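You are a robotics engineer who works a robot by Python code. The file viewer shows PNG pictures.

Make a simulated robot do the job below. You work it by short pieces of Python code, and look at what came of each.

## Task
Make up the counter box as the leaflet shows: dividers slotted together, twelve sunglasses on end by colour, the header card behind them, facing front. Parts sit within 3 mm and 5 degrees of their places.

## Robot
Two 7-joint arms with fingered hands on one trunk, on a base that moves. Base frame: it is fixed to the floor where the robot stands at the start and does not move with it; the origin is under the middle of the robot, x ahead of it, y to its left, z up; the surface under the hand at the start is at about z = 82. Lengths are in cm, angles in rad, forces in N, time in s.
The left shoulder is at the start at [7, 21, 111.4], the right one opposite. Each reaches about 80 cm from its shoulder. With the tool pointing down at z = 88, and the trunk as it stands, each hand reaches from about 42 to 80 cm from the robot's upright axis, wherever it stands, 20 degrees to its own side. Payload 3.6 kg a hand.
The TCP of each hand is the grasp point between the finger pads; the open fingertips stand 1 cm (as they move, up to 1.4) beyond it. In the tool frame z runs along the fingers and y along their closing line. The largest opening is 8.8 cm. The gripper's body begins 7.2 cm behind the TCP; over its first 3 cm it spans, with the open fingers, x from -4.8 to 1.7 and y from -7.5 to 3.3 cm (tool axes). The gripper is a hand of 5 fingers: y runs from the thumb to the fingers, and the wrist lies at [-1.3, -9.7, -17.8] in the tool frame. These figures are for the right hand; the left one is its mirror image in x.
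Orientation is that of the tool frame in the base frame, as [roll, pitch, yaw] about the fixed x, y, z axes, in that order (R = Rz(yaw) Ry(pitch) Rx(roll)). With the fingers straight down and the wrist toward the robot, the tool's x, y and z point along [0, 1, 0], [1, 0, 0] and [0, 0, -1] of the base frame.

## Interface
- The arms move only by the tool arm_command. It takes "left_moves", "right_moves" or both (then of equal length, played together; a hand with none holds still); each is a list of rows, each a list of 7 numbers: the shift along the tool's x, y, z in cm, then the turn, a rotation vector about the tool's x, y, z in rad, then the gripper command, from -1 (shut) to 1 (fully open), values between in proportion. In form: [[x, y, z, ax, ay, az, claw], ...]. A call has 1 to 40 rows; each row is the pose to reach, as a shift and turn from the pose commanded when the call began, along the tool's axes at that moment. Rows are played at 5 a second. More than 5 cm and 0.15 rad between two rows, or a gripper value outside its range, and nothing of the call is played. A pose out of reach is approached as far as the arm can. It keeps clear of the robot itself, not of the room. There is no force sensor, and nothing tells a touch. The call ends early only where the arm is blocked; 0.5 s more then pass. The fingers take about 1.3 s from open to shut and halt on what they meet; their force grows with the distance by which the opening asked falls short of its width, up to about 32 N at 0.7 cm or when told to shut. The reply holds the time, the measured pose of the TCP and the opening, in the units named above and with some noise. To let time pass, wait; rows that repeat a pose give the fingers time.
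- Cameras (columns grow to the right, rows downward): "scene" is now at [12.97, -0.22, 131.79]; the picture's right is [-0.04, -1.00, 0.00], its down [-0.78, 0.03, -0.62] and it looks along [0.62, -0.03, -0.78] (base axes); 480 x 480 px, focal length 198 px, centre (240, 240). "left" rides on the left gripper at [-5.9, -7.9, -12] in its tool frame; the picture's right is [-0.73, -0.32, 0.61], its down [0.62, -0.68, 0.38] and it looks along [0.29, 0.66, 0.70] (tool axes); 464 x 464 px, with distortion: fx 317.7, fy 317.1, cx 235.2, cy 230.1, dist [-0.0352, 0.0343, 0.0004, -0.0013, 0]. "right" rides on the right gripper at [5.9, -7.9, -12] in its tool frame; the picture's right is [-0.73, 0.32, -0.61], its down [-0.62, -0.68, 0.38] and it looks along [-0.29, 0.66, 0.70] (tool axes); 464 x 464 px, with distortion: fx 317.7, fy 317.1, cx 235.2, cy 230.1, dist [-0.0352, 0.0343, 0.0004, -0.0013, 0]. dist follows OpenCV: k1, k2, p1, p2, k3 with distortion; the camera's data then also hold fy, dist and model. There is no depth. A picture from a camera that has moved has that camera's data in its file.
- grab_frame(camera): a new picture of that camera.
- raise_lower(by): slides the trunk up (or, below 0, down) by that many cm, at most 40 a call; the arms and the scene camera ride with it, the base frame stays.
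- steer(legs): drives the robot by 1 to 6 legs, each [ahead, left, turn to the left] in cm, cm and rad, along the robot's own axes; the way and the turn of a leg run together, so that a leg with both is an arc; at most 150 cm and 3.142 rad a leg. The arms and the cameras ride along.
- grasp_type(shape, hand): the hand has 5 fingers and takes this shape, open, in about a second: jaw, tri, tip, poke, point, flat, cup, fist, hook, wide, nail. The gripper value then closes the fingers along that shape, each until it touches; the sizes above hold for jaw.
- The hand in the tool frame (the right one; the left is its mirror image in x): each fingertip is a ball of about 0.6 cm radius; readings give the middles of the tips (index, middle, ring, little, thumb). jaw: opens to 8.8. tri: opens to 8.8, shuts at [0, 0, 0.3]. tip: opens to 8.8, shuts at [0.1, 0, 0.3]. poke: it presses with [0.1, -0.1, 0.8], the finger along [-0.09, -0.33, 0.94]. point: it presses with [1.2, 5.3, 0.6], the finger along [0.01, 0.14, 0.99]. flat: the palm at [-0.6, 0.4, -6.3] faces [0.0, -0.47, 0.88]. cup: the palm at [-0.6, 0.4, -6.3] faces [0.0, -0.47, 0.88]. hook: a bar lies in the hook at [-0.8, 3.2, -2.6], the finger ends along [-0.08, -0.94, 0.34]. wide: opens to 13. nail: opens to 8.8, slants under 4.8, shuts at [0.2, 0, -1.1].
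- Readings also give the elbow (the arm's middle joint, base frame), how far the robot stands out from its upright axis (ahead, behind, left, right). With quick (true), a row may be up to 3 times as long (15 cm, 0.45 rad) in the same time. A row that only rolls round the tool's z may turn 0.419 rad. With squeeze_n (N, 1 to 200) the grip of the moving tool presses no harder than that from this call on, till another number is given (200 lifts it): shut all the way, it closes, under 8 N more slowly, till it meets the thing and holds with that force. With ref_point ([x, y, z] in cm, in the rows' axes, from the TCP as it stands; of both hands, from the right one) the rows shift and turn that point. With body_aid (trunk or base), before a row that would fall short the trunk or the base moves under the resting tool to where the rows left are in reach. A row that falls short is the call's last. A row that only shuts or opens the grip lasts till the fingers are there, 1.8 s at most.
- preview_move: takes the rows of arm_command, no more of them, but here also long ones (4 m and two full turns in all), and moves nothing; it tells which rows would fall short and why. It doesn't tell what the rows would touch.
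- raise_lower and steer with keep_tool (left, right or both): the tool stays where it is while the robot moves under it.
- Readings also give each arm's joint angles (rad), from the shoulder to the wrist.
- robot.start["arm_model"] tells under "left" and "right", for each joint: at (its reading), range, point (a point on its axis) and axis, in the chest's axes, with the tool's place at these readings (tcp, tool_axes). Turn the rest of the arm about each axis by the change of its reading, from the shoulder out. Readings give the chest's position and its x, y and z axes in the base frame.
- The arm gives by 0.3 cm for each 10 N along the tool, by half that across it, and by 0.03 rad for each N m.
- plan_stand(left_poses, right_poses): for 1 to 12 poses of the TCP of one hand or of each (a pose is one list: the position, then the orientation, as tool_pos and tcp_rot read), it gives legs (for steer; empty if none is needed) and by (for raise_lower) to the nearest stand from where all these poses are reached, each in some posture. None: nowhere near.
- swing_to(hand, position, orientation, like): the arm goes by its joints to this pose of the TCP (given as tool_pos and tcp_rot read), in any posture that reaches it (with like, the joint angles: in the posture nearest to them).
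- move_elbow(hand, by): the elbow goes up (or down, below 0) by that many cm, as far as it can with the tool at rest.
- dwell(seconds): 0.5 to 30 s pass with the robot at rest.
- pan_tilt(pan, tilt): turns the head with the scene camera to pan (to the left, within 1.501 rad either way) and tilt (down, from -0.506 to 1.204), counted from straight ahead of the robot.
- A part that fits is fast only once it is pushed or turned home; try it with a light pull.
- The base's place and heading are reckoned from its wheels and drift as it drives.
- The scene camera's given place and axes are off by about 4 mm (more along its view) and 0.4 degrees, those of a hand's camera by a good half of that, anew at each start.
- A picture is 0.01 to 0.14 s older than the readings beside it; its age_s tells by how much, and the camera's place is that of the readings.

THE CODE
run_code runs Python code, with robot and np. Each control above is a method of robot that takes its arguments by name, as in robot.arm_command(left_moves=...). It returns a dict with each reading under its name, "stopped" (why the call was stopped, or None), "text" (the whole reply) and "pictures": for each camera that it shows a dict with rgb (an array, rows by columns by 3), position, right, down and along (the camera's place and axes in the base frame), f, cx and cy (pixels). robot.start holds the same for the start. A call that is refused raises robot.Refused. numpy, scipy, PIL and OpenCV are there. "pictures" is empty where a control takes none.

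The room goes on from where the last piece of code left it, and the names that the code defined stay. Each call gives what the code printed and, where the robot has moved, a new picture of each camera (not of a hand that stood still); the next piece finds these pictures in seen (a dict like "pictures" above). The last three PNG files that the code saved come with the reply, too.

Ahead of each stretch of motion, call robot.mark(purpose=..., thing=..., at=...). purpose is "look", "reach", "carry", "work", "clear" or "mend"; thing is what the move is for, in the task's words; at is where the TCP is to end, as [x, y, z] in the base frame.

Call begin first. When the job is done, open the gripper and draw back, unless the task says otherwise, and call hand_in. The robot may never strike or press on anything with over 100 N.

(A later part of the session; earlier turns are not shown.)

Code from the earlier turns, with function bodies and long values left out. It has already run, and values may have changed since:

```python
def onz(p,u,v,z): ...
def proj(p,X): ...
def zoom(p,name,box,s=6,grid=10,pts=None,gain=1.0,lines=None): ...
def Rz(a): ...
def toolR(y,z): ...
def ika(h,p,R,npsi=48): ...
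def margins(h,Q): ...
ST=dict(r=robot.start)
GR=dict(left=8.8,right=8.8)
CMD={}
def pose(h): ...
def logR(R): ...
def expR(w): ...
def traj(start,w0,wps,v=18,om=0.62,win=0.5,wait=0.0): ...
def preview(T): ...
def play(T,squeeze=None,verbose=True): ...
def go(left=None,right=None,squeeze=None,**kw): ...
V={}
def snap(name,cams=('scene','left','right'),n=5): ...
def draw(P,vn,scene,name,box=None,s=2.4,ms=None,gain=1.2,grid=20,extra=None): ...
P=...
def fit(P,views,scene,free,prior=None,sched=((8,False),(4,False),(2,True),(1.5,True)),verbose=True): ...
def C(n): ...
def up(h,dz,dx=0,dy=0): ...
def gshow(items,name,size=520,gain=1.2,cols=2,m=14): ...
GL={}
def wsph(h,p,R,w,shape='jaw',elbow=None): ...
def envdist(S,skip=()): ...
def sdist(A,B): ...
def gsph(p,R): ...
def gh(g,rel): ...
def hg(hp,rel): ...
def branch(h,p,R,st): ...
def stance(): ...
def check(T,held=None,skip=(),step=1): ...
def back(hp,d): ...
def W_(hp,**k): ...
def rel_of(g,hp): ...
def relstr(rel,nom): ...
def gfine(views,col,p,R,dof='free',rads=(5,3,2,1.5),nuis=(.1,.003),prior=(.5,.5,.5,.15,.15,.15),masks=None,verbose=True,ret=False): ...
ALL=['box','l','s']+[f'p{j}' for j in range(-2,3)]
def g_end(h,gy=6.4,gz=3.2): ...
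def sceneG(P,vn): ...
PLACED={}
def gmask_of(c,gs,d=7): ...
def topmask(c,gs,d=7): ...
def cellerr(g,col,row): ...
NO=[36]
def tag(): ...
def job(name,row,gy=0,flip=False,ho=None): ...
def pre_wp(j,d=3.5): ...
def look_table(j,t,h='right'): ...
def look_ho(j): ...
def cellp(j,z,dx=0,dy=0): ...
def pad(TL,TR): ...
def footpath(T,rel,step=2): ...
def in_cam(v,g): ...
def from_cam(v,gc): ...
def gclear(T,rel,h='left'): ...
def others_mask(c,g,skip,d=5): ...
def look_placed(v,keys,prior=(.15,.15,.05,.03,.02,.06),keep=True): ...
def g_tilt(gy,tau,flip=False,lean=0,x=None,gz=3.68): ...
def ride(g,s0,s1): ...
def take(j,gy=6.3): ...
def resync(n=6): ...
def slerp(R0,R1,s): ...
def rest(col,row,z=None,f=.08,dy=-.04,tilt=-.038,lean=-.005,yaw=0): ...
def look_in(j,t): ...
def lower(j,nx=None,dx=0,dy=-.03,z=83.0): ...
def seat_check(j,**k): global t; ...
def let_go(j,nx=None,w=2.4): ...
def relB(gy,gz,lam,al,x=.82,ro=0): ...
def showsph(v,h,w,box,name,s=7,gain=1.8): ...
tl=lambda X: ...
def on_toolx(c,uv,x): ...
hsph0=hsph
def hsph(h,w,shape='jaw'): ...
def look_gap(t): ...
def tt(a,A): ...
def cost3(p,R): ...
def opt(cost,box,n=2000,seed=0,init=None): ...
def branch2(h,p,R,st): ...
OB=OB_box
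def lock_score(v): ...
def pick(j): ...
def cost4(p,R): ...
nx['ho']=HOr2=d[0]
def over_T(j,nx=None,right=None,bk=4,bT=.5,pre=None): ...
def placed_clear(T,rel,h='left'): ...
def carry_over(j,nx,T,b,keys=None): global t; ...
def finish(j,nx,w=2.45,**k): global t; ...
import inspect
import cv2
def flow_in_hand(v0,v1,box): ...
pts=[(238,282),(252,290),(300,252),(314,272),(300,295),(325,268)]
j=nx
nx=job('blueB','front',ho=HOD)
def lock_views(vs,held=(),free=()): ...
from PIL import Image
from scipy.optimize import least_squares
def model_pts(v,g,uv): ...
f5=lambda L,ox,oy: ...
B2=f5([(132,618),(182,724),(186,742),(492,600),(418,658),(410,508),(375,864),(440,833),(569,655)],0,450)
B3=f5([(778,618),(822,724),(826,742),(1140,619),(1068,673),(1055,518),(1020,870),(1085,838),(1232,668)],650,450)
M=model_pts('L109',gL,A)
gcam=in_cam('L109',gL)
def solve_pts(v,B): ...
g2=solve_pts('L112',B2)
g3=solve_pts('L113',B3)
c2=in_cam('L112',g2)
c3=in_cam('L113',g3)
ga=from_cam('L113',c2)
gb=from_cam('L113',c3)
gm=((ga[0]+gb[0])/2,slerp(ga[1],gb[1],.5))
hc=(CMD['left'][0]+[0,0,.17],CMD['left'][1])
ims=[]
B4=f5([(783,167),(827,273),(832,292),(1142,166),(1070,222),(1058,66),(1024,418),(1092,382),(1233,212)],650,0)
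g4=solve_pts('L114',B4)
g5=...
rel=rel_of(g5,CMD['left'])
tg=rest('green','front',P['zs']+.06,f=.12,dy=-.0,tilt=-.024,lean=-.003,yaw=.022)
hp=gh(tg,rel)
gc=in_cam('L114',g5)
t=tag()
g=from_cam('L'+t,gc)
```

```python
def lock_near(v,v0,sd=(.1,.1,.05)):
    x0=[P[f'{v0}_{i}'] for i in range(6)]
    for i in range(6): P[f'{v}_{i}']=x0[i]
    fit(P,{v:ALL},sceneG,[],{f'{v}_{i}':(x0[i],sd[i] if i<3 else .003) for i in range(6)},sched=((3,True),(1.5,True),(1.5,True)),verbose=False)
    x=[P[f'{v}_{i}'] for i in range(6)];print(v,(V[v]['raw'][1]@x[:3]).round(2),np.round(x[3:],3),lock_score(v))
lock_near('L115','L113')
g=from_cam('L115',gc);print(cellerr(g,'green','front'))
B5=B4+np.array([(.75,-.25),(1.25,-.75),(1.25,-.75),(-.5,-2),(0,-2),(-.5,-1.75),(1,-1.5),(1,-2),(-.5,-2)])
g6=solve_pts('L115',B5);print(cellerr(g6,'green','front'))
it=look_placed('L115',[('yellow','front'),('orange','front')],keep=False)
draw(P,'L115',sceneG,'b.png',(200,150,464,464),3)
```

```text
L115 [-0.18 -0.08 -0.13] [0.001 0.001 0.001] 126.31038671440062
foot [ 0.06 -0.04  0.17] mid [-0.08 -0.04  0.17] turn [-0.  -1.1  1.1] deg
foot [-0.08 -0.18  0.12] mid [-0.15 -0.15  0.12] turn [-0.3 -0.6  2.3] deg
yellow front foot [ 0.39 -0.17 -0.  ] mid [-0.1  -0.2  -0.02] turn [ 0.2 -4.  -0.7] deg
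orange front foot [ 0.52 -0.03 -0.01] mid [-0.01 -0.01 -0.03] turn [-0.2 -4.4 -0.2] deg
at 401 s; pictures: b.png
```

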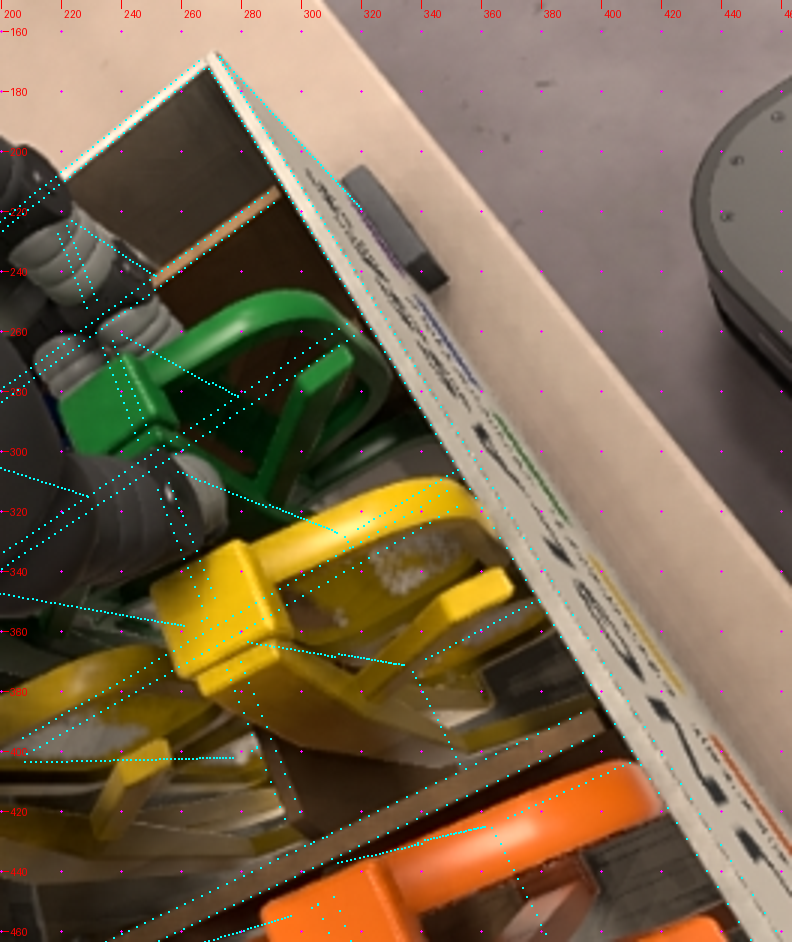

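```python
r=let_go(j,nx,w=2.45)
j=nx
t=tag();snap(t,('left','right'))
V['L'+t]['mask']=gmask_of(C('L'+t),())|topmask(C('L'+t),PLACED.values());lock_near('L'+t,'L115')
it=look_placed('L'+t,[('green','front'),('yellow','front')],keep=False)
it2=look_table(j,t)
rel=rel_of(GL['blueB'],CMD['right']);print(relstr(rel,j['rel']))
gshow(it+[it2],'a.png',m=12,gain=1.6)
```

```text
left at [34.79 19.35 95.45] err [-0.07 -0.02 -0.03] [ 0.005  0.    -0.004] w 2.44 q [1.44, 0.91, -1.87, 1.95, 1.76, -0.7, -0.69]
right at [ 34.1  -20.41  85.64] err [-0.11 -0.11 -0.19] [0.004 0.001 0.003] w 1.71 q [1.2, 1.26, -2.07, 2.09, 0.1, -0.71, 1.55]
L116 [-0.29  0.05 -0.03] [ 0.002  0.001 -0.001] 126.3649720685724
green front foot [-0.11 -0.22 -0.02] mid [-0.37 -0.17 -0.03] turn [-0.5 -2.2  4.5] deg
yellow front foot [ 0.21 -0.21 -0.03] mid [-0.34 -0.09 -0.05] turn [-0.9 -4.5 -0.3] deg
fine blue [ 32.92 -20.33  82.14] [-0.    -0.002  0.093] n [(206, 0.95)] med 0.14 sd [0.02  0.011 0.033 0.004 0.003 0.003] nuis []
blueB moved by [-0.18  0.13  0.  ] -0.039
[ 1.28 -0.1   3.68] turn [0.    0.    0.039]
at 403 s; pictures: scene, right, left, a.png
```

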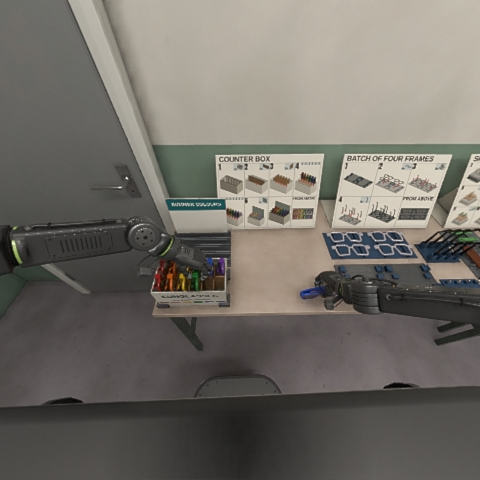

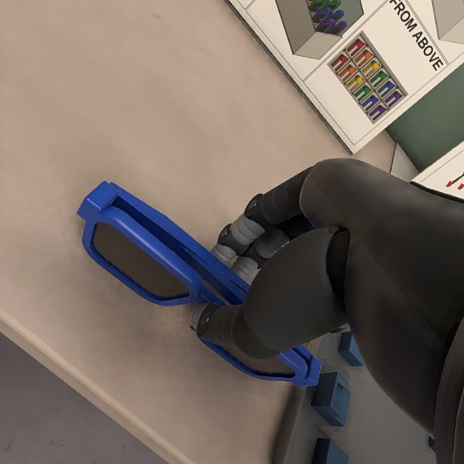

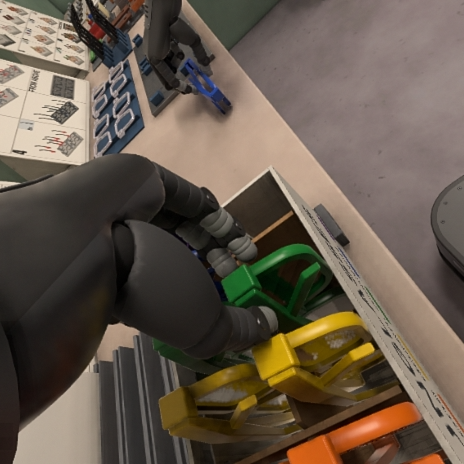

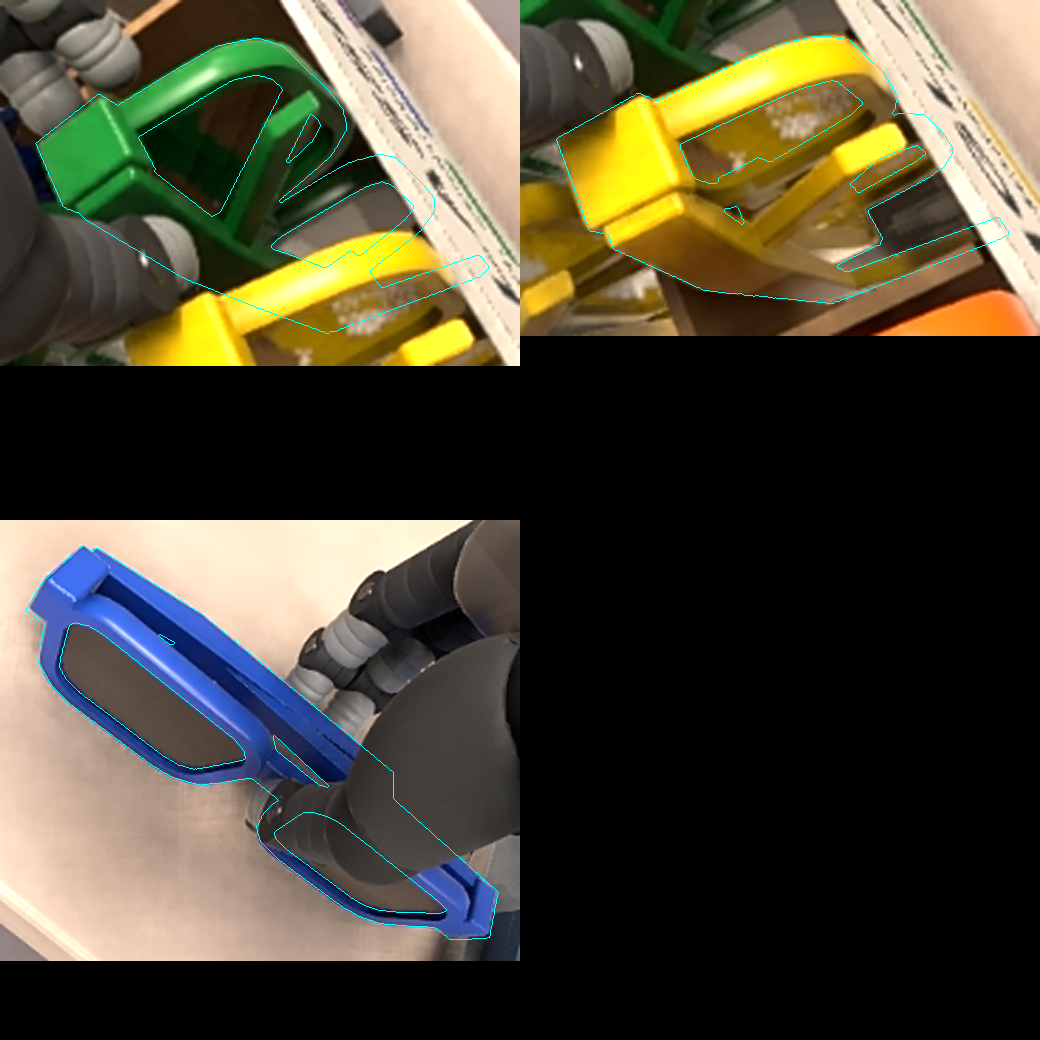

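```python
print('box',flow_in_hand('L115','L116',[(270,175),(330,222),(288,214),(400,392),(410,378)]))
print('yellow',flow_in_hand('L115','L116',[(283,335),(290,365),(365,345),(340,315),(268,380)]))
print('orange',flow_in_hand('L115','L116',[(322,432),(410,408)]))
print('green',flow_in_hand('L115','L116',pts))
lock_views(['L116']);it=look_placed('L116',[('green','front'),('yellow','front')],keep=False)
print(V['L115']['pose_left'][0],V['L116']['pose_left'][0],C('L115')['position'],C('L116')['position'])
```

```text
box [(np.float64(0.0), np.float64(-1.5), 0.99), (np.float64(1.0), np.float64(0.0), 0.99), (np.float64(0.0), np.float64(-1.5), 1.0), (np.float64(0.5), np.float64(-1.5), 1.0), (np.float64(0.75), np.float64(-1.25), 0.98)]
yellow [(np.float64(1.75), np.float64(3.25), 0.99), (np.float64(2.5), np.float64(4.0), 0.98), (np.float64(3.5), np.float64(3.25), 0.96), (np.float64(3.25), np.float64(2.5), 0.99), (np.float64(2.25), np.float64(4.25), 0.95)]
orange [(np.float64(0.0), np.float64(-1.25), 0.98), (np.float64(0.5), np.float64(-1.5), 0.99)]
green [(np.float64(2.5), np.float64(-2.5), 0.84), (np.float64(2.0), np.float64(-3.25), 0.96), (np.float64(2.25), np.float64(-2.75), 0.99), (np.float64(2.25), np.float64(-2.75), 0.97), (np.float64(1.75), np.float64(-1.75), 0.92), (np.float64(4.0), np.float64(5.0), 0.94)]
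L116 [-0.06  0.04 -0.01] [ 0.    -0.001  0.   ] [168, 122, 97, 159, 167, 168, 168]
green front foot [ 0.07 -0.21 -0.01] mid [-0.14 -0.16 -0.01] turn [-0.4 -1.8  4.7] deg
yellow front foot [ 0.46 -0.2  -0.01] mid [-0.08 -0.09 -0.04] turn [-0.9 -4.4 -0.3] deg
[34.9  19.3  95.51] [34.79 19.35 95.45] [ 29.13649265  26.66600955 107.90386199] [ 29.16558775  26.69076655 107.78075524]
at 403 s; pictures: none, as the robot has not moved
```

```python
j['rel']=rel
R0=CMD['left'][1]
lw=[dict(p=up('left',.25,0,-.22),R=R0,v=1.5),dict(p=up('left',1.3,0,-.25),R=R0,v=4),dict(p=up('left',3.5,0,-.25),R=R0,v=10),W_(pre_wp(j),w=3.1)]
hp=gh(j['ho'],j['rel'])
TL=traj(CMD['left'],GR['left'],lw,win=.35);TR=traj(CMD['right'],GR['right'],[dict(p=up('right',6.5),R=CMD['right'][1],v=12),W_(hp)])
T=pad(TL,TR);check(T,held={'right':j['rel']},skip=('boxfill',));preview(T)
print([(x[0]-CMD['left'][0]).round(2).tolist() for x in TL[:6]])
robot.mark(purpose='carry',thing=j['thing'],at=hp[0].round(1).tolist())
play(T)
look_ho(j)
```

```text
15 rows {'left env': (1.79, 'box:5', 0), 'left margin': (0.5, '', 5), 'right env': (3.28, 'table:0', 0), 'right margin': (0.29, '', 3), 'hands': (7.69, '', 14), 'glasses env': (0.4, 'table:1', 0), 'glasses-other hand': (2.22, '', 14)}
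15 rows: every row is in reach
left fingertips at the last pose, as now bent (base frame): [[37.4, 6.0, 107.7], [38.3, 5.5, 108.7], [39.0, 9.8, 112.4], [39.4, 9.9, 113.3], [40.4, 8.3, 107.2]]
right fingertips at the last pose, as now bent (base frame): [[43.8, 2.5, 101.3], [44.4, 1.7, 100.2], [47.0, -2.5, 103.6], [47.6, -3.3, 103.4], [42.1, 0.0, 101.6]]
[[0.0, -0.06, 0.06], [0.0, -0.17, 0.35], [0.0, -0.24, 1.02], [0.02, -0.3, 2.33], [0.2, -0.84, 3.74], [0.59, -1.96, 4.8]]
left at [ 38.94   7.09 107.96] err [-0.   -0.18 -0.01] [0.002 0.    0.005] w 2.95 q [1.16, 0.77, -1.35, 1.87, 2.24, -0.74, -1.93]
right at [ 43.25   0.99 101.4 ] err [-0.04 -0.04 -0.05] [ 0.005 -0.005  0.   ] w 1.65 q [1.41, 0.7, -1.72, 1.44, 2.28, -0.93, -0.06]
fine blue [40.15  1.35 99.42] [0.597 0.545 0.646] n [(91, 0.44), (209, 0.9)] med 0.24 sd [0.028 0.078 0.041 0.006 0.005 0.004] nuis [ 0.007 -0.018  0.06  -0.     0.001 -0.001]
in-hand shift [-0.05 -0.04  0.24] [-0.024  0.014 -0.005]
at 407 s; pictures: scene, right, left, a.png
```

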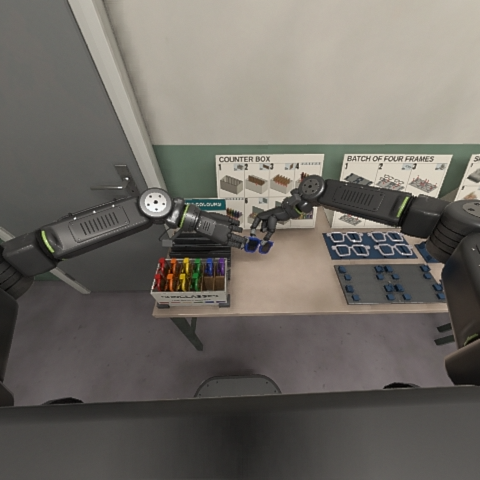

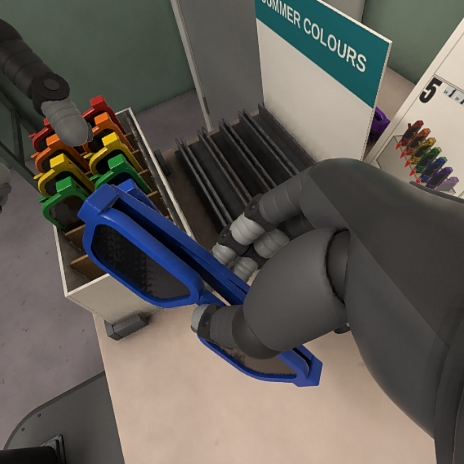

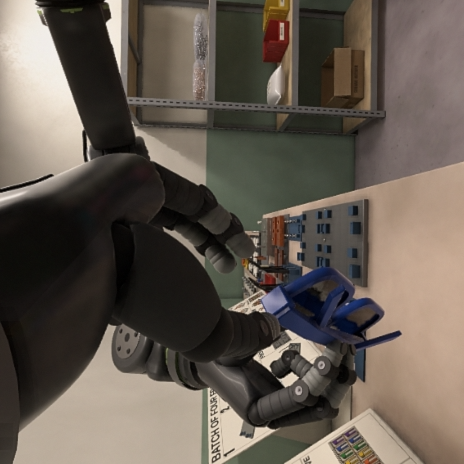

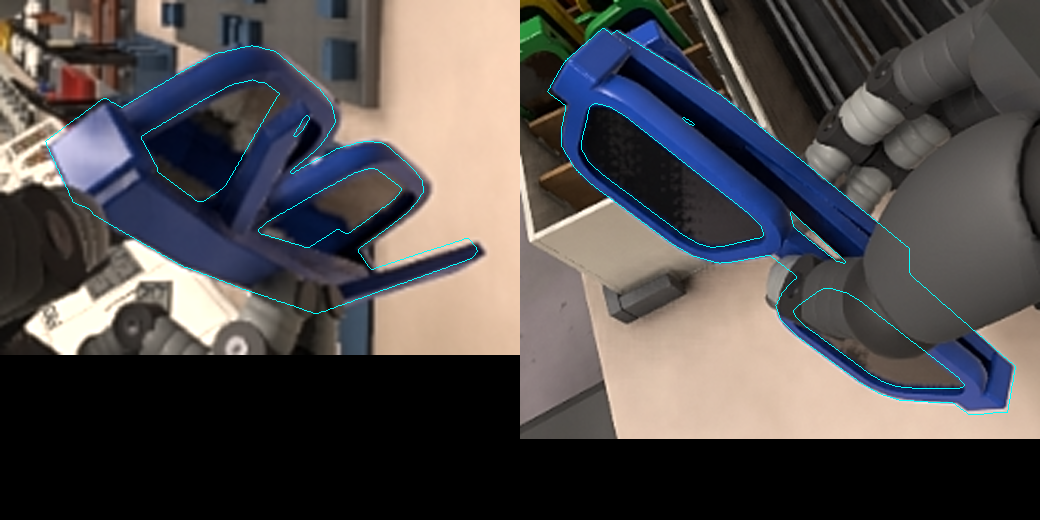

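```python
t=str(NO[0]);g=hg(pose('right'),j['rel'])
g2=gfine(['L'+t,'R'+t],'blue',*g,rads=(7,5,3,2,1.5),prior=(.15,.15,.1,.03,.03,.03))
print('in-hand shift',(g[1].T@(g2[0]-g[0])).round(2),logR(g[1].T@g2[1]).round(3))
lock_views(['R'+t],[g2])
it=look_placed('R'+t,[('green','front'),('yellow','front'),('orange','front'),('green','back'),('yellow','back')],keep=False)
gshow([('L'+t,*g2)]+it,'a.png',m=8,gain=1.6)
for k,(o,R,lo,hi) in OB.items(): print(k,np.round(o,1),round(float(np.arctan2(R[1,0],R[0,0])),3),np.round(R[:,2],2),lo,hi)
print(ST['r']['text'][-900:])
```

```text
fine blue [40.13  1.38 99.39] [0.602 0.546 0.646] n [(91, 0.44), (205, 0.91)] med 0.24 sd [0.027 0.07  0.038 0.006 0.005 0.004] nuis [-0.003 -0.01   0.028 -0.     0.001 -0.001]
in-hand shift [-0.04 -0.04  0.2 ] [-0.019  0.013 -0.004]
R117 [-0.07 -0.11 -0.03] [0.    0.001 0.002] [156, 156, 156, 156, 156, 156, 156]
green front foot [ 0.15  0.01 -0.02] mid [-0.16  0.02 -0.02] turn [-0.1 -2.6  0.4] deg
yellow front foot [ 0.26  0.06 -0.02] mid [-0.13  0.05 -0.03] turn [ 0.  -3.3  0.3] deg
orange front foot [ 0.22  0.03 -0.02] mid [-0.15  0.01 -0.03] turn [ 0.1 -3.1  2.1] deg
green back foot [ 0.15 -0.1  -0.05] mid [-0.3  -0.04 -0.06] turn [-0.5 -3.8 -1.5] deg
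yellow back foot [ 0.21 -0.16 -0.05] mid [-0.22 -0.15 -0.06] turn [-0.1 -3.5  2.1] deg
table [ 58.4 -58.2   0. ] -0.001 [0. 0. 1.] [-28.3, -100, 78] [28, 94, 82.15]
box [37.  21.7  0. ] -0.0 [0. 0. 1.] [-5.9, -11, 82] [5.9, 11, 92.8]
boxfill [37.  21.7  0. ] -0.0 [0. 0. 1.] [-5.3, -10.4, 92] [4.6, 10.4, 96.7]
rack [54.1 21.4  0. ] -0.001 [0. 0. 1.] [-8.5, -11.5, 82] [8.5, 11.5, 85]
header [60.7 21.6  0. ] -0.001 [0. 0. 1.] [-0.45, -10.5, 82] [0.3, 10.5, 102.8]
wall [85.  22.5  0. ] -0.001 [0. 0. 1.] [0, -200, 0] [10, 200, 250]
leaf0 [65.4 -6.4 82.2] -0.001 [ 0.46 -0.    0.89] [-0.6, -21, 0] [1, 21.6, 30]
leaf1 [ 65.1 -56.   82.2] -0.001 [ 0.46 -0.    0.89] [0, -21, 0] [1, 21, 30]
leaf2 [  64.9 -106.    82.2] -0.001 [ 0.46 -0.    0.89] [0, -21, 0] [1, 21, 30]
, [2.99, -0.74, -5.23], [0.0, -2.26, 0.34]]
left_joint angles: [1.157, 0.773, -1.353, 1.868, 2.236, -0.742, -1.93]
left_elbow: [22.14, 48.36, 119.07]
right_tool_pos: [43.25, 0.99, 101.4]
right_tcp_rot: [-2.811, -0.754, 2.157]
right_width: 1.65
right_shape: tri
right_fingertips: [[0.75, 1.4, 0.36], [-0.82, 1.39, 0.28], [-2.1, -0.48, -5.51], [-3.17, -0.48, -5.97], [-0.09, -1.56, 0.29]]
right_joint angles: [1.408, 0.702, -1.723, 1.443, 2.281, -0.927, -0.058]
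right_elbow: [26.21, -30.63, 123.42]
left joints allow a turn about the tool's z of: [3.84, -1.92]
right joints allow a turn about the tool's z of: [1.745, -0.698]
trunk travel left (down, up): [-81.4, 12.6]
robot x, y, heading: [-6.27, 7.35, 0.017]
stands out: [59.6, 26.7, 47.3, 45.7]
chest position: [-5.86, 7.34, 127.91]
chest axes: [[0.9998, 0.018, -0.0031], [-0.018, 0.9998, 0.0001], [0.0031, 0.0, 1.0]]
head pan, tilt: [-0.04, 0.895]
at 407 s; pictures: a.png
```

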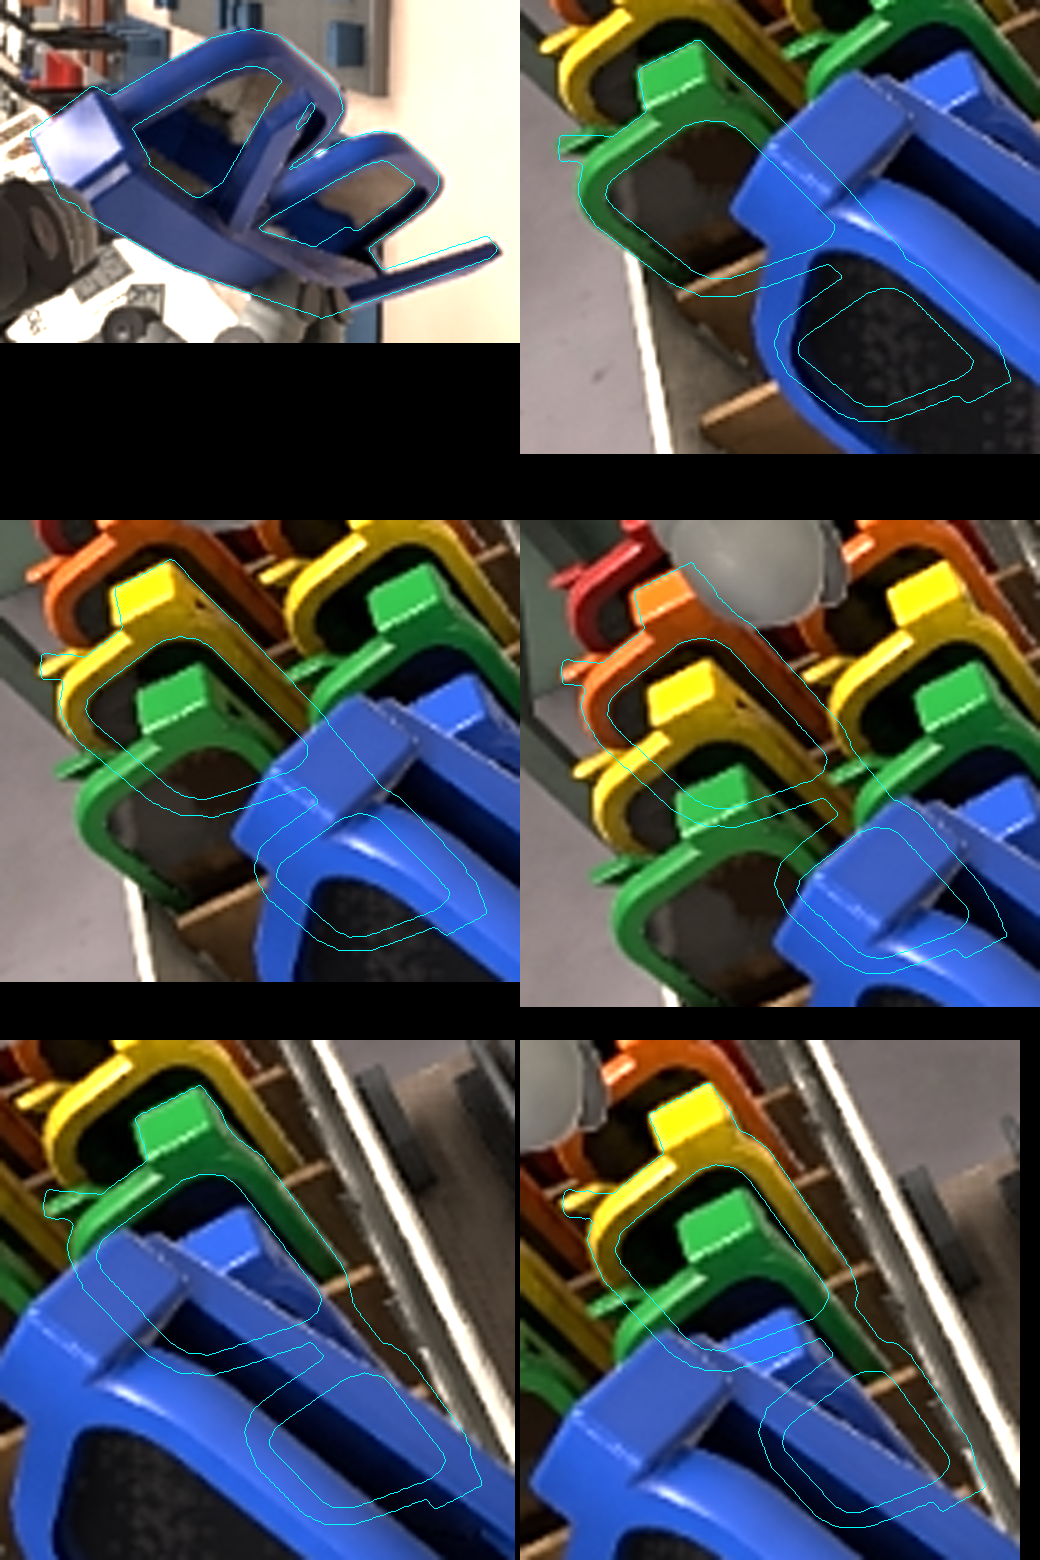

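```python
j['g']=g2
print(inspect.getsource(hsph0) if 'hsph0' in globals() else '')
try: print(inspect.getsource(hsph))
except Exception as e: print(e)
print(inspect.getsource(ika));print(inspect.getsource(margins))
print(GL['purpleB'])
```

```text
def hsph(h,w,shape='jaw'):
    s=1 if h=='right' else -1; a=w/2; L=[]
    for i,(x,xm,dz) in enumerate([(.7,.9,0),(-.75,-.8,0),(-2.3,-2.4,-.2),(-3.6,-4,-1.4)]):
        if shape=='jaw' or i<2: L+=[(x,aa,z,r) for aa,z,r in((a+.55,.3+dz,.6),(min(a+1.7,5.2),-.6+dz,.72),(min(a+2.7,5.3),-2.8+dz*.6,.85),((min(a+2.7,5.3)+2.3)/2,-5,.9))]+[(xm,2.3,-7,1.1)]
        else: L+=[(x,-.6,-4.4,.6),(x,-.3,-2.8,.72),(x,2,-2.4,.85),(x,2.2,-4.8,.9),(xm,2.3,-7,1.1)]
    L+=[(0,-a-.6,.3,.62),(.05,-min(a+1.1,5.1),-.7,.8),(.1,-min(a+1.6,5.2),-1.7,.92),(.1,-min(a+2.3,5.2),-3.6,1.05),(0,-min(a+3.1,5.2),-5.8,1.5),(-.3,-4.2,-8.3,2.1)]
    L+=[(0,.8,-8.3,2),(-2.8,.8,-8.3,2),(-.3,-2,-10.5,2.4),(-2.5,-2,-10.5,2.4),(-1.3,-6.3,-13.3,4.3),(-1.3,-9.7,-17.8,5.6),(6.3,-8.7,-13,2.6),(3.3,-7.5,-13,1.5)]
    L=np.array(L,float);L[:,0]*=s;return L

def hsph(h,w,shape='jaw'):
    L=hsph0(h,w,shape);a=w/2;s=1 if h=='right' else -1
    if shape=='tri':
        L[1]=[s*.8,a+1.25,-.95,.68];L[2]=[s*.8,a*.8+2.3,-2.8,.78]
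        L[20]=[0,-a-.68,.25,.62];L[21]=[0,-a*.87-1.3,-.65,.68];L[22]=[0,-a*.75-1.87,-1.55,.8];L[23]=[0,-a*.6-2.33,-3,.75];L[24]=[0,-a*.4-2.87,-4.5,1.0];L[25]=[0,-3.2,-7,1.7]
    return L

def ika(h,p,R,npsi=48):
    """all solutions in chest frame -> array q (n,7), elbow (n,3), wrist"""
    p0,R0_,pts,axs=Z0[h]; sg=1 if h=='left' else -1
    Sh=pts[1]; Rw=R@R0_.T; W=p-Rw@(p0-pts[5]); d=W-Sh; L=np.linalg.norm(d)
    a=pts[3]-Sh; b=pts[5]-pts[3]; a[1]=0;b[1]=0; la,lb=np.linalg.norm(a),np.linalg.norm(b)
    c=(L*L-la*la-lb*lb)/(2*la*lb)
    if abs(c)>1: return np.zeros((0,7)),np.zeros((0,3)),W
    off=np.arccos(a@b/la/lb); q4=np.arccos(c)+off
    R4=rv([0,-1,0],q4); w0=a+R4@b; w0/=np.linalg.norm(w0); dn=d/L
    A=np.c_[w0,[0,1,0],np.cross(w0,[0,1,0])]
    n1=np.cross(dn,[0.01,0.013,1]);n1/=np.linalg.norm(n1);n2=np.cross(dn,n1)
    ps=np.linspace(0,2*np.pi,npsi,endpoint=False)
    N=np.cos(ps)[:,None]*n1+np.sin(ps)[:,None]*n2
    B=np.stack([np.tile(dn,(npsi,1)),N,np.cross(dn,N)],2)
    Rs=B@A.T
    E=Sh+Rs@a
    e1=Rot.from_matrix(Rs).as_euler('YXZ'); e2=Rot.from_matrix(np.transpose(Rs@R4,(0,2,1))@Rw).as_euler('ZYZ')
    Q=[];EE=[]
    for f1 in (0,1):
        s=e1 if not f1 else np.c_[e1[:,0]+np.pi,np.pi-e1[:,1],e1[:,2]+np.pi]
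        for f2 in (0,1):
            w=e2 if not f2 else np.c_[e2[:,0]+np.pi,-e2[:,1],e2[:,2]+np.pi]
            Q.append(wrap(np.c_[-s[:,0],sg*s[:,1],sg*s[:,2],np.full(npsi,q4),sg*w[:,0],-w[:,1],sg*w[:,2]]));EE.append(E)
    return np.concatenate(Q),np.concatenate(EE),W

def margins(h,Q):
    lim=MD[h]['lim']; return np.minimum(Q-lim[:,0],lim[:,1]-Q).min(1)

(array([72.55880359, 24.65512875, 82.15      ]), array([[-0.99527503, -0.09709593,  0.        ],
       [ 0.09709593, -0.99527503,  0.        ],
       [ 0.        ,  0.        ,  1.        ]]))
at 407 s; pictures: none, as the robot has not moved
```

```python
gP=GL['purpleB']
def arm_ok(h,p,R,st,w=3.3,skip=(),mmin=.2):
    """best (clearance, margin) among postures of the usual branch"""
    Rb=Rz(st[2]); o=np.array([st[0]+.25,st[1]+.1,st[3]])
    Q,E,W=ika(h,Rb.T@(np.array(p,float)-o),Rb.T@R,36)
    if len(Q)==0: return -9,-9,None
    m=margins(h,Q); m[(Q[:,5]>-.05)|(Q[:,1]>1.5)]=-9; m=np.minimum(m,-Q[:,5]+.1);i=m.argmax()
    if m[i]<-1: return -9,-9,None
    return float(m[i]),envdist(wsph(h,p,R,w,'tri',Rb@E[i]+o),skip),Q[i].round(2)
# the grasp alone: clearance of the hand (without forearm) for tilt, lean and place along the pair
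for gy in(0,-2,-4):
  for tau in(-.45,-.3,.2,.3,.45):
    row=[]
    for lean in(-.3,-.15,0,.15,.3):
        rel=g_tilt(gy,tau,True,lean,gz=3.76);gp=gh(gP,rel);row.append(min(envdist(wsph('right',gp[0]+[0,0,dz],gp[1],3.3,'tri'),('table',)) for dz in(0,3,8)))
    print(gy,tau,row)
```

```text
0 -0.45 [(0.33, 'leaf0:30'), (2.27, 'leaf0:30'), (4.02, 'leaf0:19'), (4.57, 'header:31'), (4.7, 'header:31')]
0 -0.3 [(0.4, 'header:31'), (0.95, 'header:31'), (1.38, 'header:31'), (1.63, 'header:31'), (1.72, 'header:31')]
0 0.2 [(-3.24, 'header:31'), (-3.45, 'header:31'), (-3.67, 'header:31'), (-3.9, 'header:31'), (-4.12, 'header:31')]
0 0.3 [(-4.2, 'header:30'), (-4.05, 'header:30'), (-3.9, 'header:30'), (-3.74, 'header:30'), (-3.58, 'header:30')]
0 0.45 [(-3.69, 'header:30'), (-3.82, 'header:30'), (-3.95, 'header:30'), (-4.08, 'header:30'), (-4.22, 'header:30')]
-2 -0.45 [(1.67, 'leaf0:31'), (3.82, 'leaf0:31'), (4.48, 'header:31'), (4.75, 'header:31'), (4.88, 'header:31')]
-2 -0.3 [(0.59, 'header:31'), (1.13, 'header:31'), (1.56, 'header:31'), (1.81, 'header:31'), (1.9, 'header:31')]
-2 0.2 [(-3.43, 'header:31'), (-3.64, 'header:31'), (-3.86, 'header:31'), (-4.09, 'header:31'), (-4.31, 'header:31')]
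-2 0.3 [(-4.01, 'header:30'), (-3.86, 'header:30'), (-3.71, 'header:30'), (-3.55, 'header:30'), (-3.39, 'header:30')]
-2 0.45 [(-3.89, 'header:30'), (-4.01, 'header:30'), (-4.14, 'header:30'), (-4.28, 'header:30'), (-4.41, 'header:30')]
-4 -0.45 [(2.68, 'leaf0:31'), (4.61, 'header:31'), (5.02, 'header:31'), (5.28, 'header:31'), (5.51, 'header:31')]
-4 -0.3 [(1.13, 'header:31'), (1.65, 'header:31'), (2.07, 'header:31'), (2.33, 'header:31'), (2.59, 'header:31')]
-4 0.2 [(-3.99, 'header:31'), (-4.2, 'header:31'), (-4.43, 'header:31'), (-4.65, 'header:31'), (-4.22, 'header:31')]
-4 0.3 [(-3.45, 'header:30'), (-3.3, 'header:30'), (-3.14, 'header:30'), (-3.15, 'header:31'), (-3.18, 'header:31')]
-4 0.45 [(-4.45, 'header:30'), (-4.57, 'header:30'), (-4.65, 'header:30'), (-4.51, 'header:30'), (-4.38, 'header:30')]
at 407 s; pictures: none, as the robot has not moved
```

```python
jp=job('purpleB','front',0,True)
relL0=(np.array([.9,6.3,3.25]),g_end('left')[1])
Lp=[gh(cellp(jp,z,0),relL0) for z in(82.4,98.6)]
res=[]
for x in(-4,2,8,14):
  for y in(-5,5,15,25,35,45):
    for a in(-.2,0,.3,.6,.9):
      for cz in(120,128,136):
        st=(x,y,a,cz);best=(-9,)
        for lean in(-.1,.1,.3):
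            rel=g_tilt(0,-.33,True,lean,gz=3.76);gp=gh(gP,rel)
            m=min(branch('right',gp[0]+[0,0,dz],gp[1],st)[0] for dz in(0,22))
            if m>best[0]: best=(round(m,2),lean)
        if best[0]>.1:
            ml=min(branch('left',*p_,st)[0] for p_ in Lp);res.append((st,best,round(ml,2),round(float(np.hypot(34-x,31-y)),0)))
res.sort(key=lambda r:-min(r[1][0],max(r[2],0.0))-.3*r[1][0])
for r in res[:40]: print(r)
print(len(res))
```

```text
((14, 35, -0.2, 128), (0.43, -0.1), 0.38, 20.0)
((8, 15, 0.6, 136), (0.37, -0.1), 0.39, 31.0)
((14, 35, -0.2, 120), (0.39, -0.1), 0.36, 20.0)
((8, 25, 0.3, 136), (0.42, -0.1), 0.34, 27.0)
((2, 25, 0.3, 128), (0.38, -0.1), 0.33, 33.0)
((8, 25, 0.3, 128), (0.34, -0.1), 0.33, 27.0)
((8, 5, 0.9, 136), (0.33, -0.1), 0.37, 37.0)
((14, 25, 0.3, 136), (0.39, -0.1), 0.31, 21.0)
((8, 35, 0, 128), (0.42, -0.1), 0.3, 26.0)
((8, 5, 0.6, 128), (0.32, -0.1), 0.4, 37.0)
((14, 15, 0.6, 136), (0.33, -0.1), 0.31, 26.0)
((14, 25, 0.3, 120), (0.31, -0.1), 0.31, 21.0)
((8, 15, 0.3, 120), (0.3, -0.1), 0.31, 31.0)
((8, 25, 0, 120), (0.3, -0.1), 0.33, 27.0)
((8, 25, 0.3, 120), (0.3, -0.1), 0.34, 27.0)
((14, -5, 0.9, 136), (0.3, -0.1), 0.46, 41.0)
((8, 15, 0.3, 128), (0.35, -0.1), 0.28, 31.0)
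((14, 25, 0.3, 128), (0.3, -0.1), 0.29, 21.0)
((8, -5, 0.9, 128), (0.29, -0.1), 0.44, 44.0)
((8, 35, 0, 120), (0.29, -0.1), 0.31, 26.0)
((14, 5, 0.9, 136), (0.29, -0.1), 0.41, 33.0)
((14, 35, 0, 136), (0.45, -0.1), 0.23, 20.0)
((2, 15, 0.6, 128), (0.28, -0.1), 0.32, 36.0)
((14, -5, 0.9, 128), (0.27, -0.1), 0.44, 41.0)
((14, 35, 0, 120), (0.34, -0.1), 0.24, 20.0)
((14, 35, 0, 128), (0.4, -0.1), 0.22, 20.0)
((2, 15, 0.6, 120), (0.26, -0.1), 0.32, 36.0)
((8, 15, 0.6, 128), (0.26, -0.1), 0.38, 31.0)
((8, 35, -0.2, 120), (0.26, -0.1), 0.47, 26.0)
((2, 5, 0.9, 136), (0.37, -0.1), 0.22, 41.0)
((2, 5, 0.9, 120), (0.29, 0.1), 0.24, 41.0)
((2, 5, 0.9, 128), (0.29, 0.1), 0.24, 41.0)
((2, 25, 0.3, 120), (0.25, -0.1), 0.34, 33.0)
((14, 25, 0, 136), (0.41, -0.1), 0.19, 21.0)
((8, 25, 0, 128), (0.24, -0.1), 0.3, 27.0)
((14, 5, 0.6, 136), (0.35, -0.1), 0.2, 33.0)
((14, 25, 0, 120), (0.38, -0.1), 0.19, 21.0)
((2, -5, 0.9, 120), (0.3, -0.1), 0.21, 48.0)
((8, 45, -0.2, 120), (0.3, -0.1), 0.21, 30.0)
((2, 5, 0.6, 120), (0.23, -0.1), 0.47, 41.0)
169
at 407 s; pictures: none, as the robot has not moved
```

```python
snap('b1',('scene',))
for z in(15,22,30,38):
    print(z)
    print(' S',[(onz(C('Sb1'),u,v,z)[:2]-[-6.27,7.35]).round(0).tolist() for u,v in[(194,392),(199,383),(208,378),(220,376),(255,375),(268,377),(277,383),(282,392)]])
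    print(' L',[(onz(C('L111'),u,v,z)[:2]-[-6.27,7.35]).round(0).tolist() for u,v in[(463,163),(447,175),(435,190),(429,210),(432,228),(445,250),(463,275)]])
    print(' R',[(onz(C('R117'),u,v,z)[:2]-[-6.27,7.35]).round(0).tolist() for u,v in[(3,450),(12,432),(28,415),(60,398),(100,377)]])
zoom(C('Sb1'),'a.png',(120,280,340,420),5,gain=1.8)
```

```text
15
 S [[16.0, 23.0], [20.0, 21.0], [22.0, 16.0], [23.0, 10.0], [23.0, -9.0], [22.0, -17.0], [19.0, -21.0], [15.0, -23.0]]
 L [[4.0, -27.0], [9.0, -27.0], [14.0, -25.0], [18.0, -21.0], [21.0, -17.0], [23.0, -10.0], [24.0, -3.0]]
 R [[-28.0, 19.0], [-26.0, 23.0], [-21.0, 25.0], [-11.0, 25.0], [3.0, 25.0]]
22
 S [[16.0, 22.0], [19.0, 20.0], [21.0, 16.0], [22.0, 9.0], [22.0, -9.0], [21.0, -16.0], [18.0, -20.0], [15.0, -22.0]]
 L [[6.0, -23.0], [11.0, -23.0], [15.0, -22.0], [20.0, -18.0], [22.0, -14.0], [24.0, -8.0], [25.0, -1.0]]
 R [[-23.0, 17.0], [-20.0, 20.0], [-16.0, 22.0], [-6.0, 22.0], [6.0, 22.0]]
30
 S [[15.0, 21.0], [19.0, 19.0], [21.0, 15.0], [21.0, 9.0], [22.0, -8.0], [21.0, -15.0], [18.0, -19.0], [15.0, -21.0]]
 L [[9.0, -19.0], [13.0, -19.0], [17.0, -18.0], [21.0, -15.0], [24.0, -11.0], [25.0, -5.0], [26.0, 1.0]]
 R [[-17.0, 14.0], [-14.0, 17.0], [-10.0, 19.0], [-2.0, 19.0], [10.0, 19.0]]
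38
 S [[15.0, 19.0], [18.0, 17.0], [20.0, 14.0], [21.0, 8.0], [21.0, -8.0], [20.0, -14.0], [18.0, -18.0], [15.0, -19.0]]
 L [[12.0, -15.0], [15.0, -15.0], [19.0, -14.0], [23.0, -11.0], [25.0, -8.0], [26.0, -3.0], [27.0, 3.0]]
 R [[-10.0, 12.0], [-8.0, 14.0], [-5.0, 16.0], [3.0, 16.0], [13.0, 16.0]]
at 407 s; pictures: a.png
```

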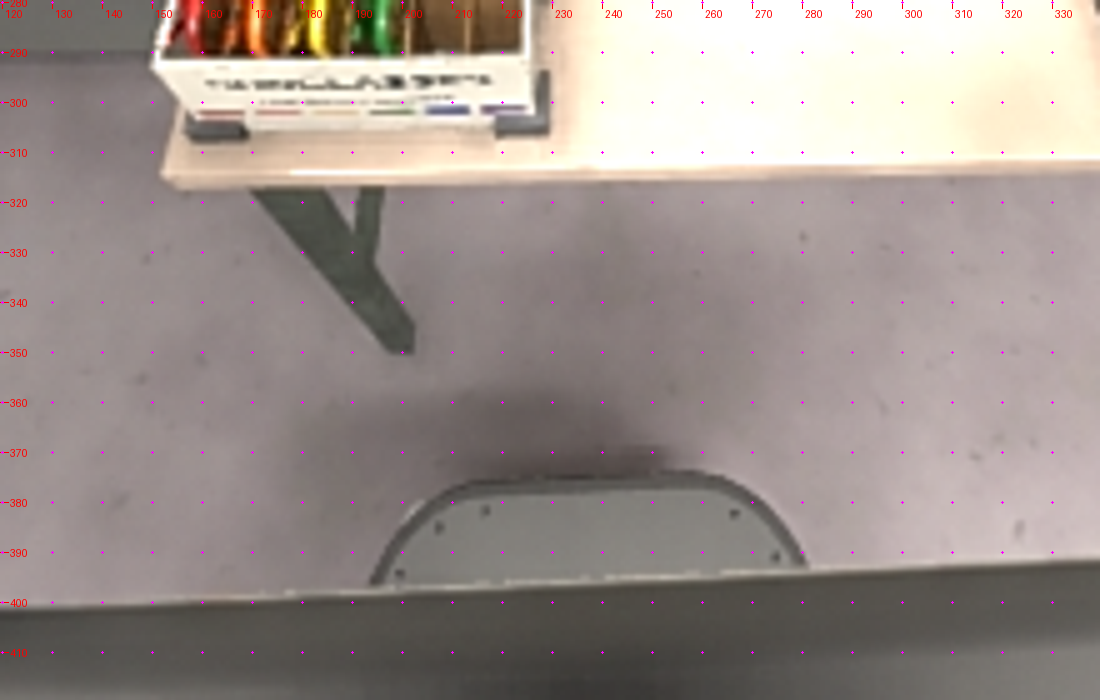

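```python
def legclear(x,y,a):
    d=np.abs(Rz(-a)[:2,:2]@[34-x,31-y])-[9,10];return float(np.linalg.norm(np.maximum(d,0))+min(d.max(),0)-14-2.8)
RD=toolR([1,0,0],[0,0,-1])
Hp=[(np.array(p,float),RD) for p in[(60.7,21.6,101.6),(60.7,21.6,106),(42.4,21.7,113),(42.4,21.7,101.6)]]
res=[]
for x in(-4,-1,2,5,8):
  for y in(0,5,10,15,20,25,30,35):
    for a in(0,.15,.3,.45,.6,.75,.9):
      if legclear(x,y,a)<5: continue
      for cz in(122,128,134):
        st=(x,y,a,cz);rel=g_tilt(0,-.33,True,-.05,gz=3.76);gp=gh(gP,rel)
        m=min(branch('right',gp[0]+[0,0,dz],gp[1],st)[0] for dz in(0,22))
        if m<.2: continue
        ml=min(branch('left',*p_,st)[0] for p_ in Lp)
        if ml<.2: continue
        hl=min(branch('left',*p_,st)[0] for p_ in Hp);hr=min(branch('right',*p_,st)[0] for p_ in Hp)
        res.append((st,round(m,2),round(ml,2),round(hl,2),round(hr,2),round(legclear(x,y,a),1)))
res.sort(key=lambda r:-min(r[1],r[2],max(r[3],r[4])))
for r in res[:30]: print(r)
```

```text
((5, 15, 0.45, 128), 0.31, 0.51, 0.3, 0.03, 7.3)
((5, 20, 0.3, 128), 0.32, 0.49, 0.29, -0.01, 5.2)
((8, 10, 0.6, 128), 0.3, 0.44, 0.29, 0.04, 7.5)
((8, 10, 0.6, 134), 0.33, 0.45, 0.28, -0.01, 7.5)
((5, 10, 0.45, 128), 0.27, 0.44, 0.3, 0.19, 9.4)
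((8, 0, 0.75, 134), 0.33, 0.53, 0.27, 0.1, 14.4)
((2, 20, 0.3, 122), 0.26, 0.49, 0.29, 0.06, 8.0)
((5, 5, 0.6, 128), 0.26, 0.53, 0.33, 0.17, 12.8)
((5, 20, 0.3, 122), 0.26, 0.5, 0.31, -0.01, 5.2)
((8, 0, 0.6, 128), 0.26, 0.39, 0.26, 0.19, 13.2)
((8, 5, 0.6, 128), 0.27, 0.4, 0.26, 0.16, 10.3)
((8, 5, 0.6, 134), 0.35, 0.41, 0.26, 0.09, 10.3)
((5, 10, 0.45, 122), 0.25, 0.47, 0.3, 0.19, 9.4)
((5, 15, 0.3, 122), 0.26, 0.42, 0.25, 0.14, 6.6)
((8, 0, 0.75, 128), 0.25, 0.52, 0.29, 0.13, 14.4)
((2, 15, 0.45, 122), 0.23, 0.48, 0.23, 0.09, 10.0)
((5, 15, 0.45, 134), 0.23, 0.5, 0.28, 0.03, 7.3)
((8, 10, 0.3, 122), 0.23, 0.24, 0.07, 0.26, 5.4)
((2, 15, 0.45, 128), 0.28, 0.48, 0.22, 0.09, 10.0)
((5, 5, 0.6, 122), 0.22, 0.54, 0.33, 0.18, 12.8)
((5, 15, 0.45, 122), 0.22, 0.5, 0.29, 0.03, 7.3)
((8, 5, 0.45, 122), 0.22, 0.31, 0.14, 0.22, 9.0)
((8, 5, 0.6, 122), 0.22, 0.44, 0.26, 0.2, 10.3)
((2, 5, 0.6, 122), 0.21, 0.5, 0.23, 0.18, 15.3)
((5, 10, 0.6, 122), 0.21, 0.5, 0.22, 0.07, 10.0)
((5, 10, 0.6, 128), 0.3, 0.49, 0.21, 0.08, 10.0)
((8, 0, 0.6, 122), 0.21, 0.43, 0.26, 0.18, 13.2)
((8, 10, 0.6, 122), 0.21, 0.47, 0.3, 0.04, 7.5)
((2, 30, 0.15, 122), 0.27, 0.34, 0.2, -0.03, 6.0)
((8, 5, 0.75, 128), 0.27, 0.51, 0.2, 0.08, 10.9)
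at 407 s; pictures: none, as the robot has not moved
```

```python
SE=(5,11,.5,129);relP=g_tilt(0,-.33,True,-.05,gz=3.76);gpP=gh(gP,relP)
def costE(p,R):
    g=(p,R);hr=gh(g,relP);hl=gh(g,g_end('left'))
    mr,qr,er=branch('right',*hr,SE)
    if mr<0: return 20-mr,None
    ml,ql,el=branch('left',*hl,SE)
    if ml<0: return 10-ml,None
    ml2=branch('left',*back(hl,3.5),SE)[0];mr2=branch('right',*back(hr,4.5),SE)[0]
    SR=wsph('right',*hr,2,'tri',er);SL=wsph('left',*hl,3,'tri',el)
    e=min(envdist(SR)[0],envdist(SL)[0],envdist(gsph(*g))[0]);d=sdist(SR,SL)
    ar=np.linalg.norm(logR(hr[1].T@gpP[1]));al=np.linalg.norm(logR(hl[1].T@Lp[1][1]))
    dl=np.linalg.norm(hl[0]-Lp[1][0]);dr=np.linalg.norm(hr[0]-gpP[0]-[0,0,22])
    m=min(mr,ml,ml2,mr2)
    c=-4*min(m,.35)+.3*max(0,5-e)+.4*max(0,3-d)+.35*(ar+al)+.02*(dl+dr)
    return c,dict(p=p,R=R,m=np.round([mr,ml,ml2,mr2],2),e=e,d=round(d,1),ar=round(ar,2),al=round(al,2),dl=round(dl),dr=round(dr),qr=qr.round(2),ql=ql.round(2))
sD=stance();h0=ride(HOr2,sD,SE);print(costE(h0[0]+[0,0,6],h0[1]))
box_=[(40,75),(0,45),(104,125)]
outs=[opt(costE,box_,n=900,seed=s,init=(h0[0]+[0,0,6],h0[1]) if s<2 else None) for s in range(4)]
for c,d in outs: print(round(c,2),{k:(np.round(v,1) if k=='p' else v) for k,v in (d or {}).items() if k!='R'})
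```

```text
(np.float64(1.165448953861989), {'p': array([ 63.02471642,  27.3990504 , 113.09928086]), 'R': array([[-0.20435212, -0.9674145 ,  0.14949715],
       [ 0.51383744, -0.23599742, -0.82478864],
       [ 0.83319344, -0.09173007,  0.54532036]]), 'm': array([0.58, 0.43, 0.37, 0.53]), 'e': 9.19, 'd': 1.3, 'ar': np.float64(1.51), 'al': np.float64(1.79), 'dl': 25, 'dr': 11, 'qr': array([ 1.83,  0.97, -1.91,  1.67,  2.09, -0.84,  2.33]), 'ql': array([ 1.85,  0.07, -2.05,  1.93,  0.34, -0.99, -0.57])})
0.91 {'p': array([ 58. ,  24.8, 107.7]), 'm': array([0.41, 0.37, 0.35, 0.37]), 'e': 5.63, 'd': 1.3, 'ar': np.float64(0.98), 'al': np.float64(1.76), 'dl': 20, 'dr': 14, 'qr': array([ 2.01,  0.82, -2.12,  1.86,  1.74, -1.01,  2.44]), 'ql': array([ 0.35, -0.03, -1.14,  1.9 , -0.69, -0.99, -1.21])}
0.93 {'p': array([ 61.7,  25. , 108.1]), 'm': array([0.4 , 0.38, 0.38, 0.36]), 'e': 5.07, 'd': 1.3, 'ar': np.float64(0.99), 'al': np.float64(1.78), 'dl': 23, 'dr': 11, 'qr': array([ 1.99,  0.8 , -2.1 ,  1.74,  1.76, -1.01,  2.36]), 'ql': array([ 0.51, -0.02, -1.18,  1.78, -0.62, -0.96, -1.09])}
0.96 {'p': array([ 53.5,  30.5, 109.1]), 'm': array([0.39, 0.38, 0.35, 0.35]), 'e': 6.22, 'd': 1.3, 'ar': np.float64(0.75), 'al': np.float64(1.82), 'dl': 19, 'dr': 20, 'qr': array([ 2.12,  0.56, -2.18,  1.86,  1.78, -0.97,  2.44]), 'ql': array([ 0.17, -0.02, -1.05,  2.02, -0.94, -0.99, -1.12])}
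0.93 {'p': array([ 47.3,  28.7, 107. ]), 'm': array([0.38, 0.38, 0.36, 0.35]), 'e': 6.13, 'd': 1.3, 'ar': np.float64(0.67), 'al': np.float64(1.78), 'dl': 14, 'dr': 25, 'qr': array([ 2.11,  0.53, -2.15,  2.04,  1.71, -1.03,  2.6 ]), 'ql': array([-0.02, -0.  , -1.13,  2.12, -1.12, -1.04, -1.03])}
at 407 s; pictures: none, as the robot has not moved
```

```python
take(j,6.35)
sD=stance();hov=(gpP[0]+[-2,0,25],gpP[1]);trR=ride(hov,SE,sD);print(trR[0],branch('right',*trR,sD)[:2],np.linalg.norm(logR(CMD['right'][1].T@trR[1])))
a=gh(cellp(j,98.6,-.6),j['relL'])
T,b=over_T(j,None,right=[W_(trR,w=3.3,v=14)],pre=[dict(p=[35.5,9,111.3],R=slerp(CMD['left'][1],a[1],.55))])
check(T,held={'left':j['relL']},skip=('boxfill',))
print(gclear(T,j['relL']));print(placed_clear(T,j['relL']));footpath(T,j['relL']);preview(T)
```

```text
left at [ 40.21   4.82 105.65] err [-0.04 -0.13  0.06] [0.005 0.    0.004] w 2.95 q [1.13, 0.69, -1.38, 1.78, 2.22, -0.71, -1.98]
left at [ 40.19   4.82 105.68] err [-0.06 -0.13  0.09] [0.005 0.    0.004] w 1.18 q [1.13, 0.69, -1.38, 1.78, 2.22, -0.71, -1.98]
right at [ 43.27   0.97 101.39] err [-0.02 -0.06 -0.06] [ 0.004 -0.007 -0.001] w 3.0 q [1.41, 0.7, -1.72, 1.44, 2.28, -0.93, -0.06]
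[ 57.37451986 -10.51092613 110.91      ] (0.24955720062291475, array([ 1.95335694,  0.4670435 , -2.17648833,  1.2293375 ,  1.75159936,
       -1.1641628 ,  1.29695012])) 1.3382139377911828
17 rows {'left env': (11.98, 'box:32', 0), 'left margin': (0.41, '', 9), 'right env': (11.12, 'box:0', 0), 'right margin': (0.25, '', 15), 'hands': (4.33, '', 0), 'glasses env': (0.24, 'box:0', 16), 'glasses-other hand': (0.16, '', 0)}
[0.31, 0.64, 1.78, 3.3, 5.41, 7.88, 10.57, 13.64, 17.05, 20.59, 24.06, 26.3, 28.03, 29.61, 30.61, 31.0, 31.03]
[8.4, 8.4, 8.5, 8.9, 9.2, 7.5, 6.3, 5.3, 4.7, 3.5, 3.5, 3.5, 2.7, 1.6, 0.9, 1.0, 0.9]
[44.9 -3.  96. ] [44.7 -2.7 96.1] [42.9 -0.1 96.7] [40.   3.5 97.7] [37.3  7.8 98.4] [34.9 13.1 98.4] [33.7 16.1 97.1] [33.8 16.3 94.5] [33.9 16.3 93.4] 
17 rows: every row is in reach
left fingertips at the last pose, as now bent (base frame): [[34.3, 14.8, 106.3], [35.7, 14.7, 106.3], [37.1, 16.4, 112.1], [38.1, 16.4, 112.5], [35.0, 17.2, 106.3]]
right fingertips at the last pose, as now bent (base frame): [[59.5, -10.9, 109.8], [58.6, -12.2, 109.7], [56.9, -13.0, 115.4], [56.5, -13.9, 115.8], [55.5, -9.3, 111.3]]
at 411 s; pictures: scene, right, left
```

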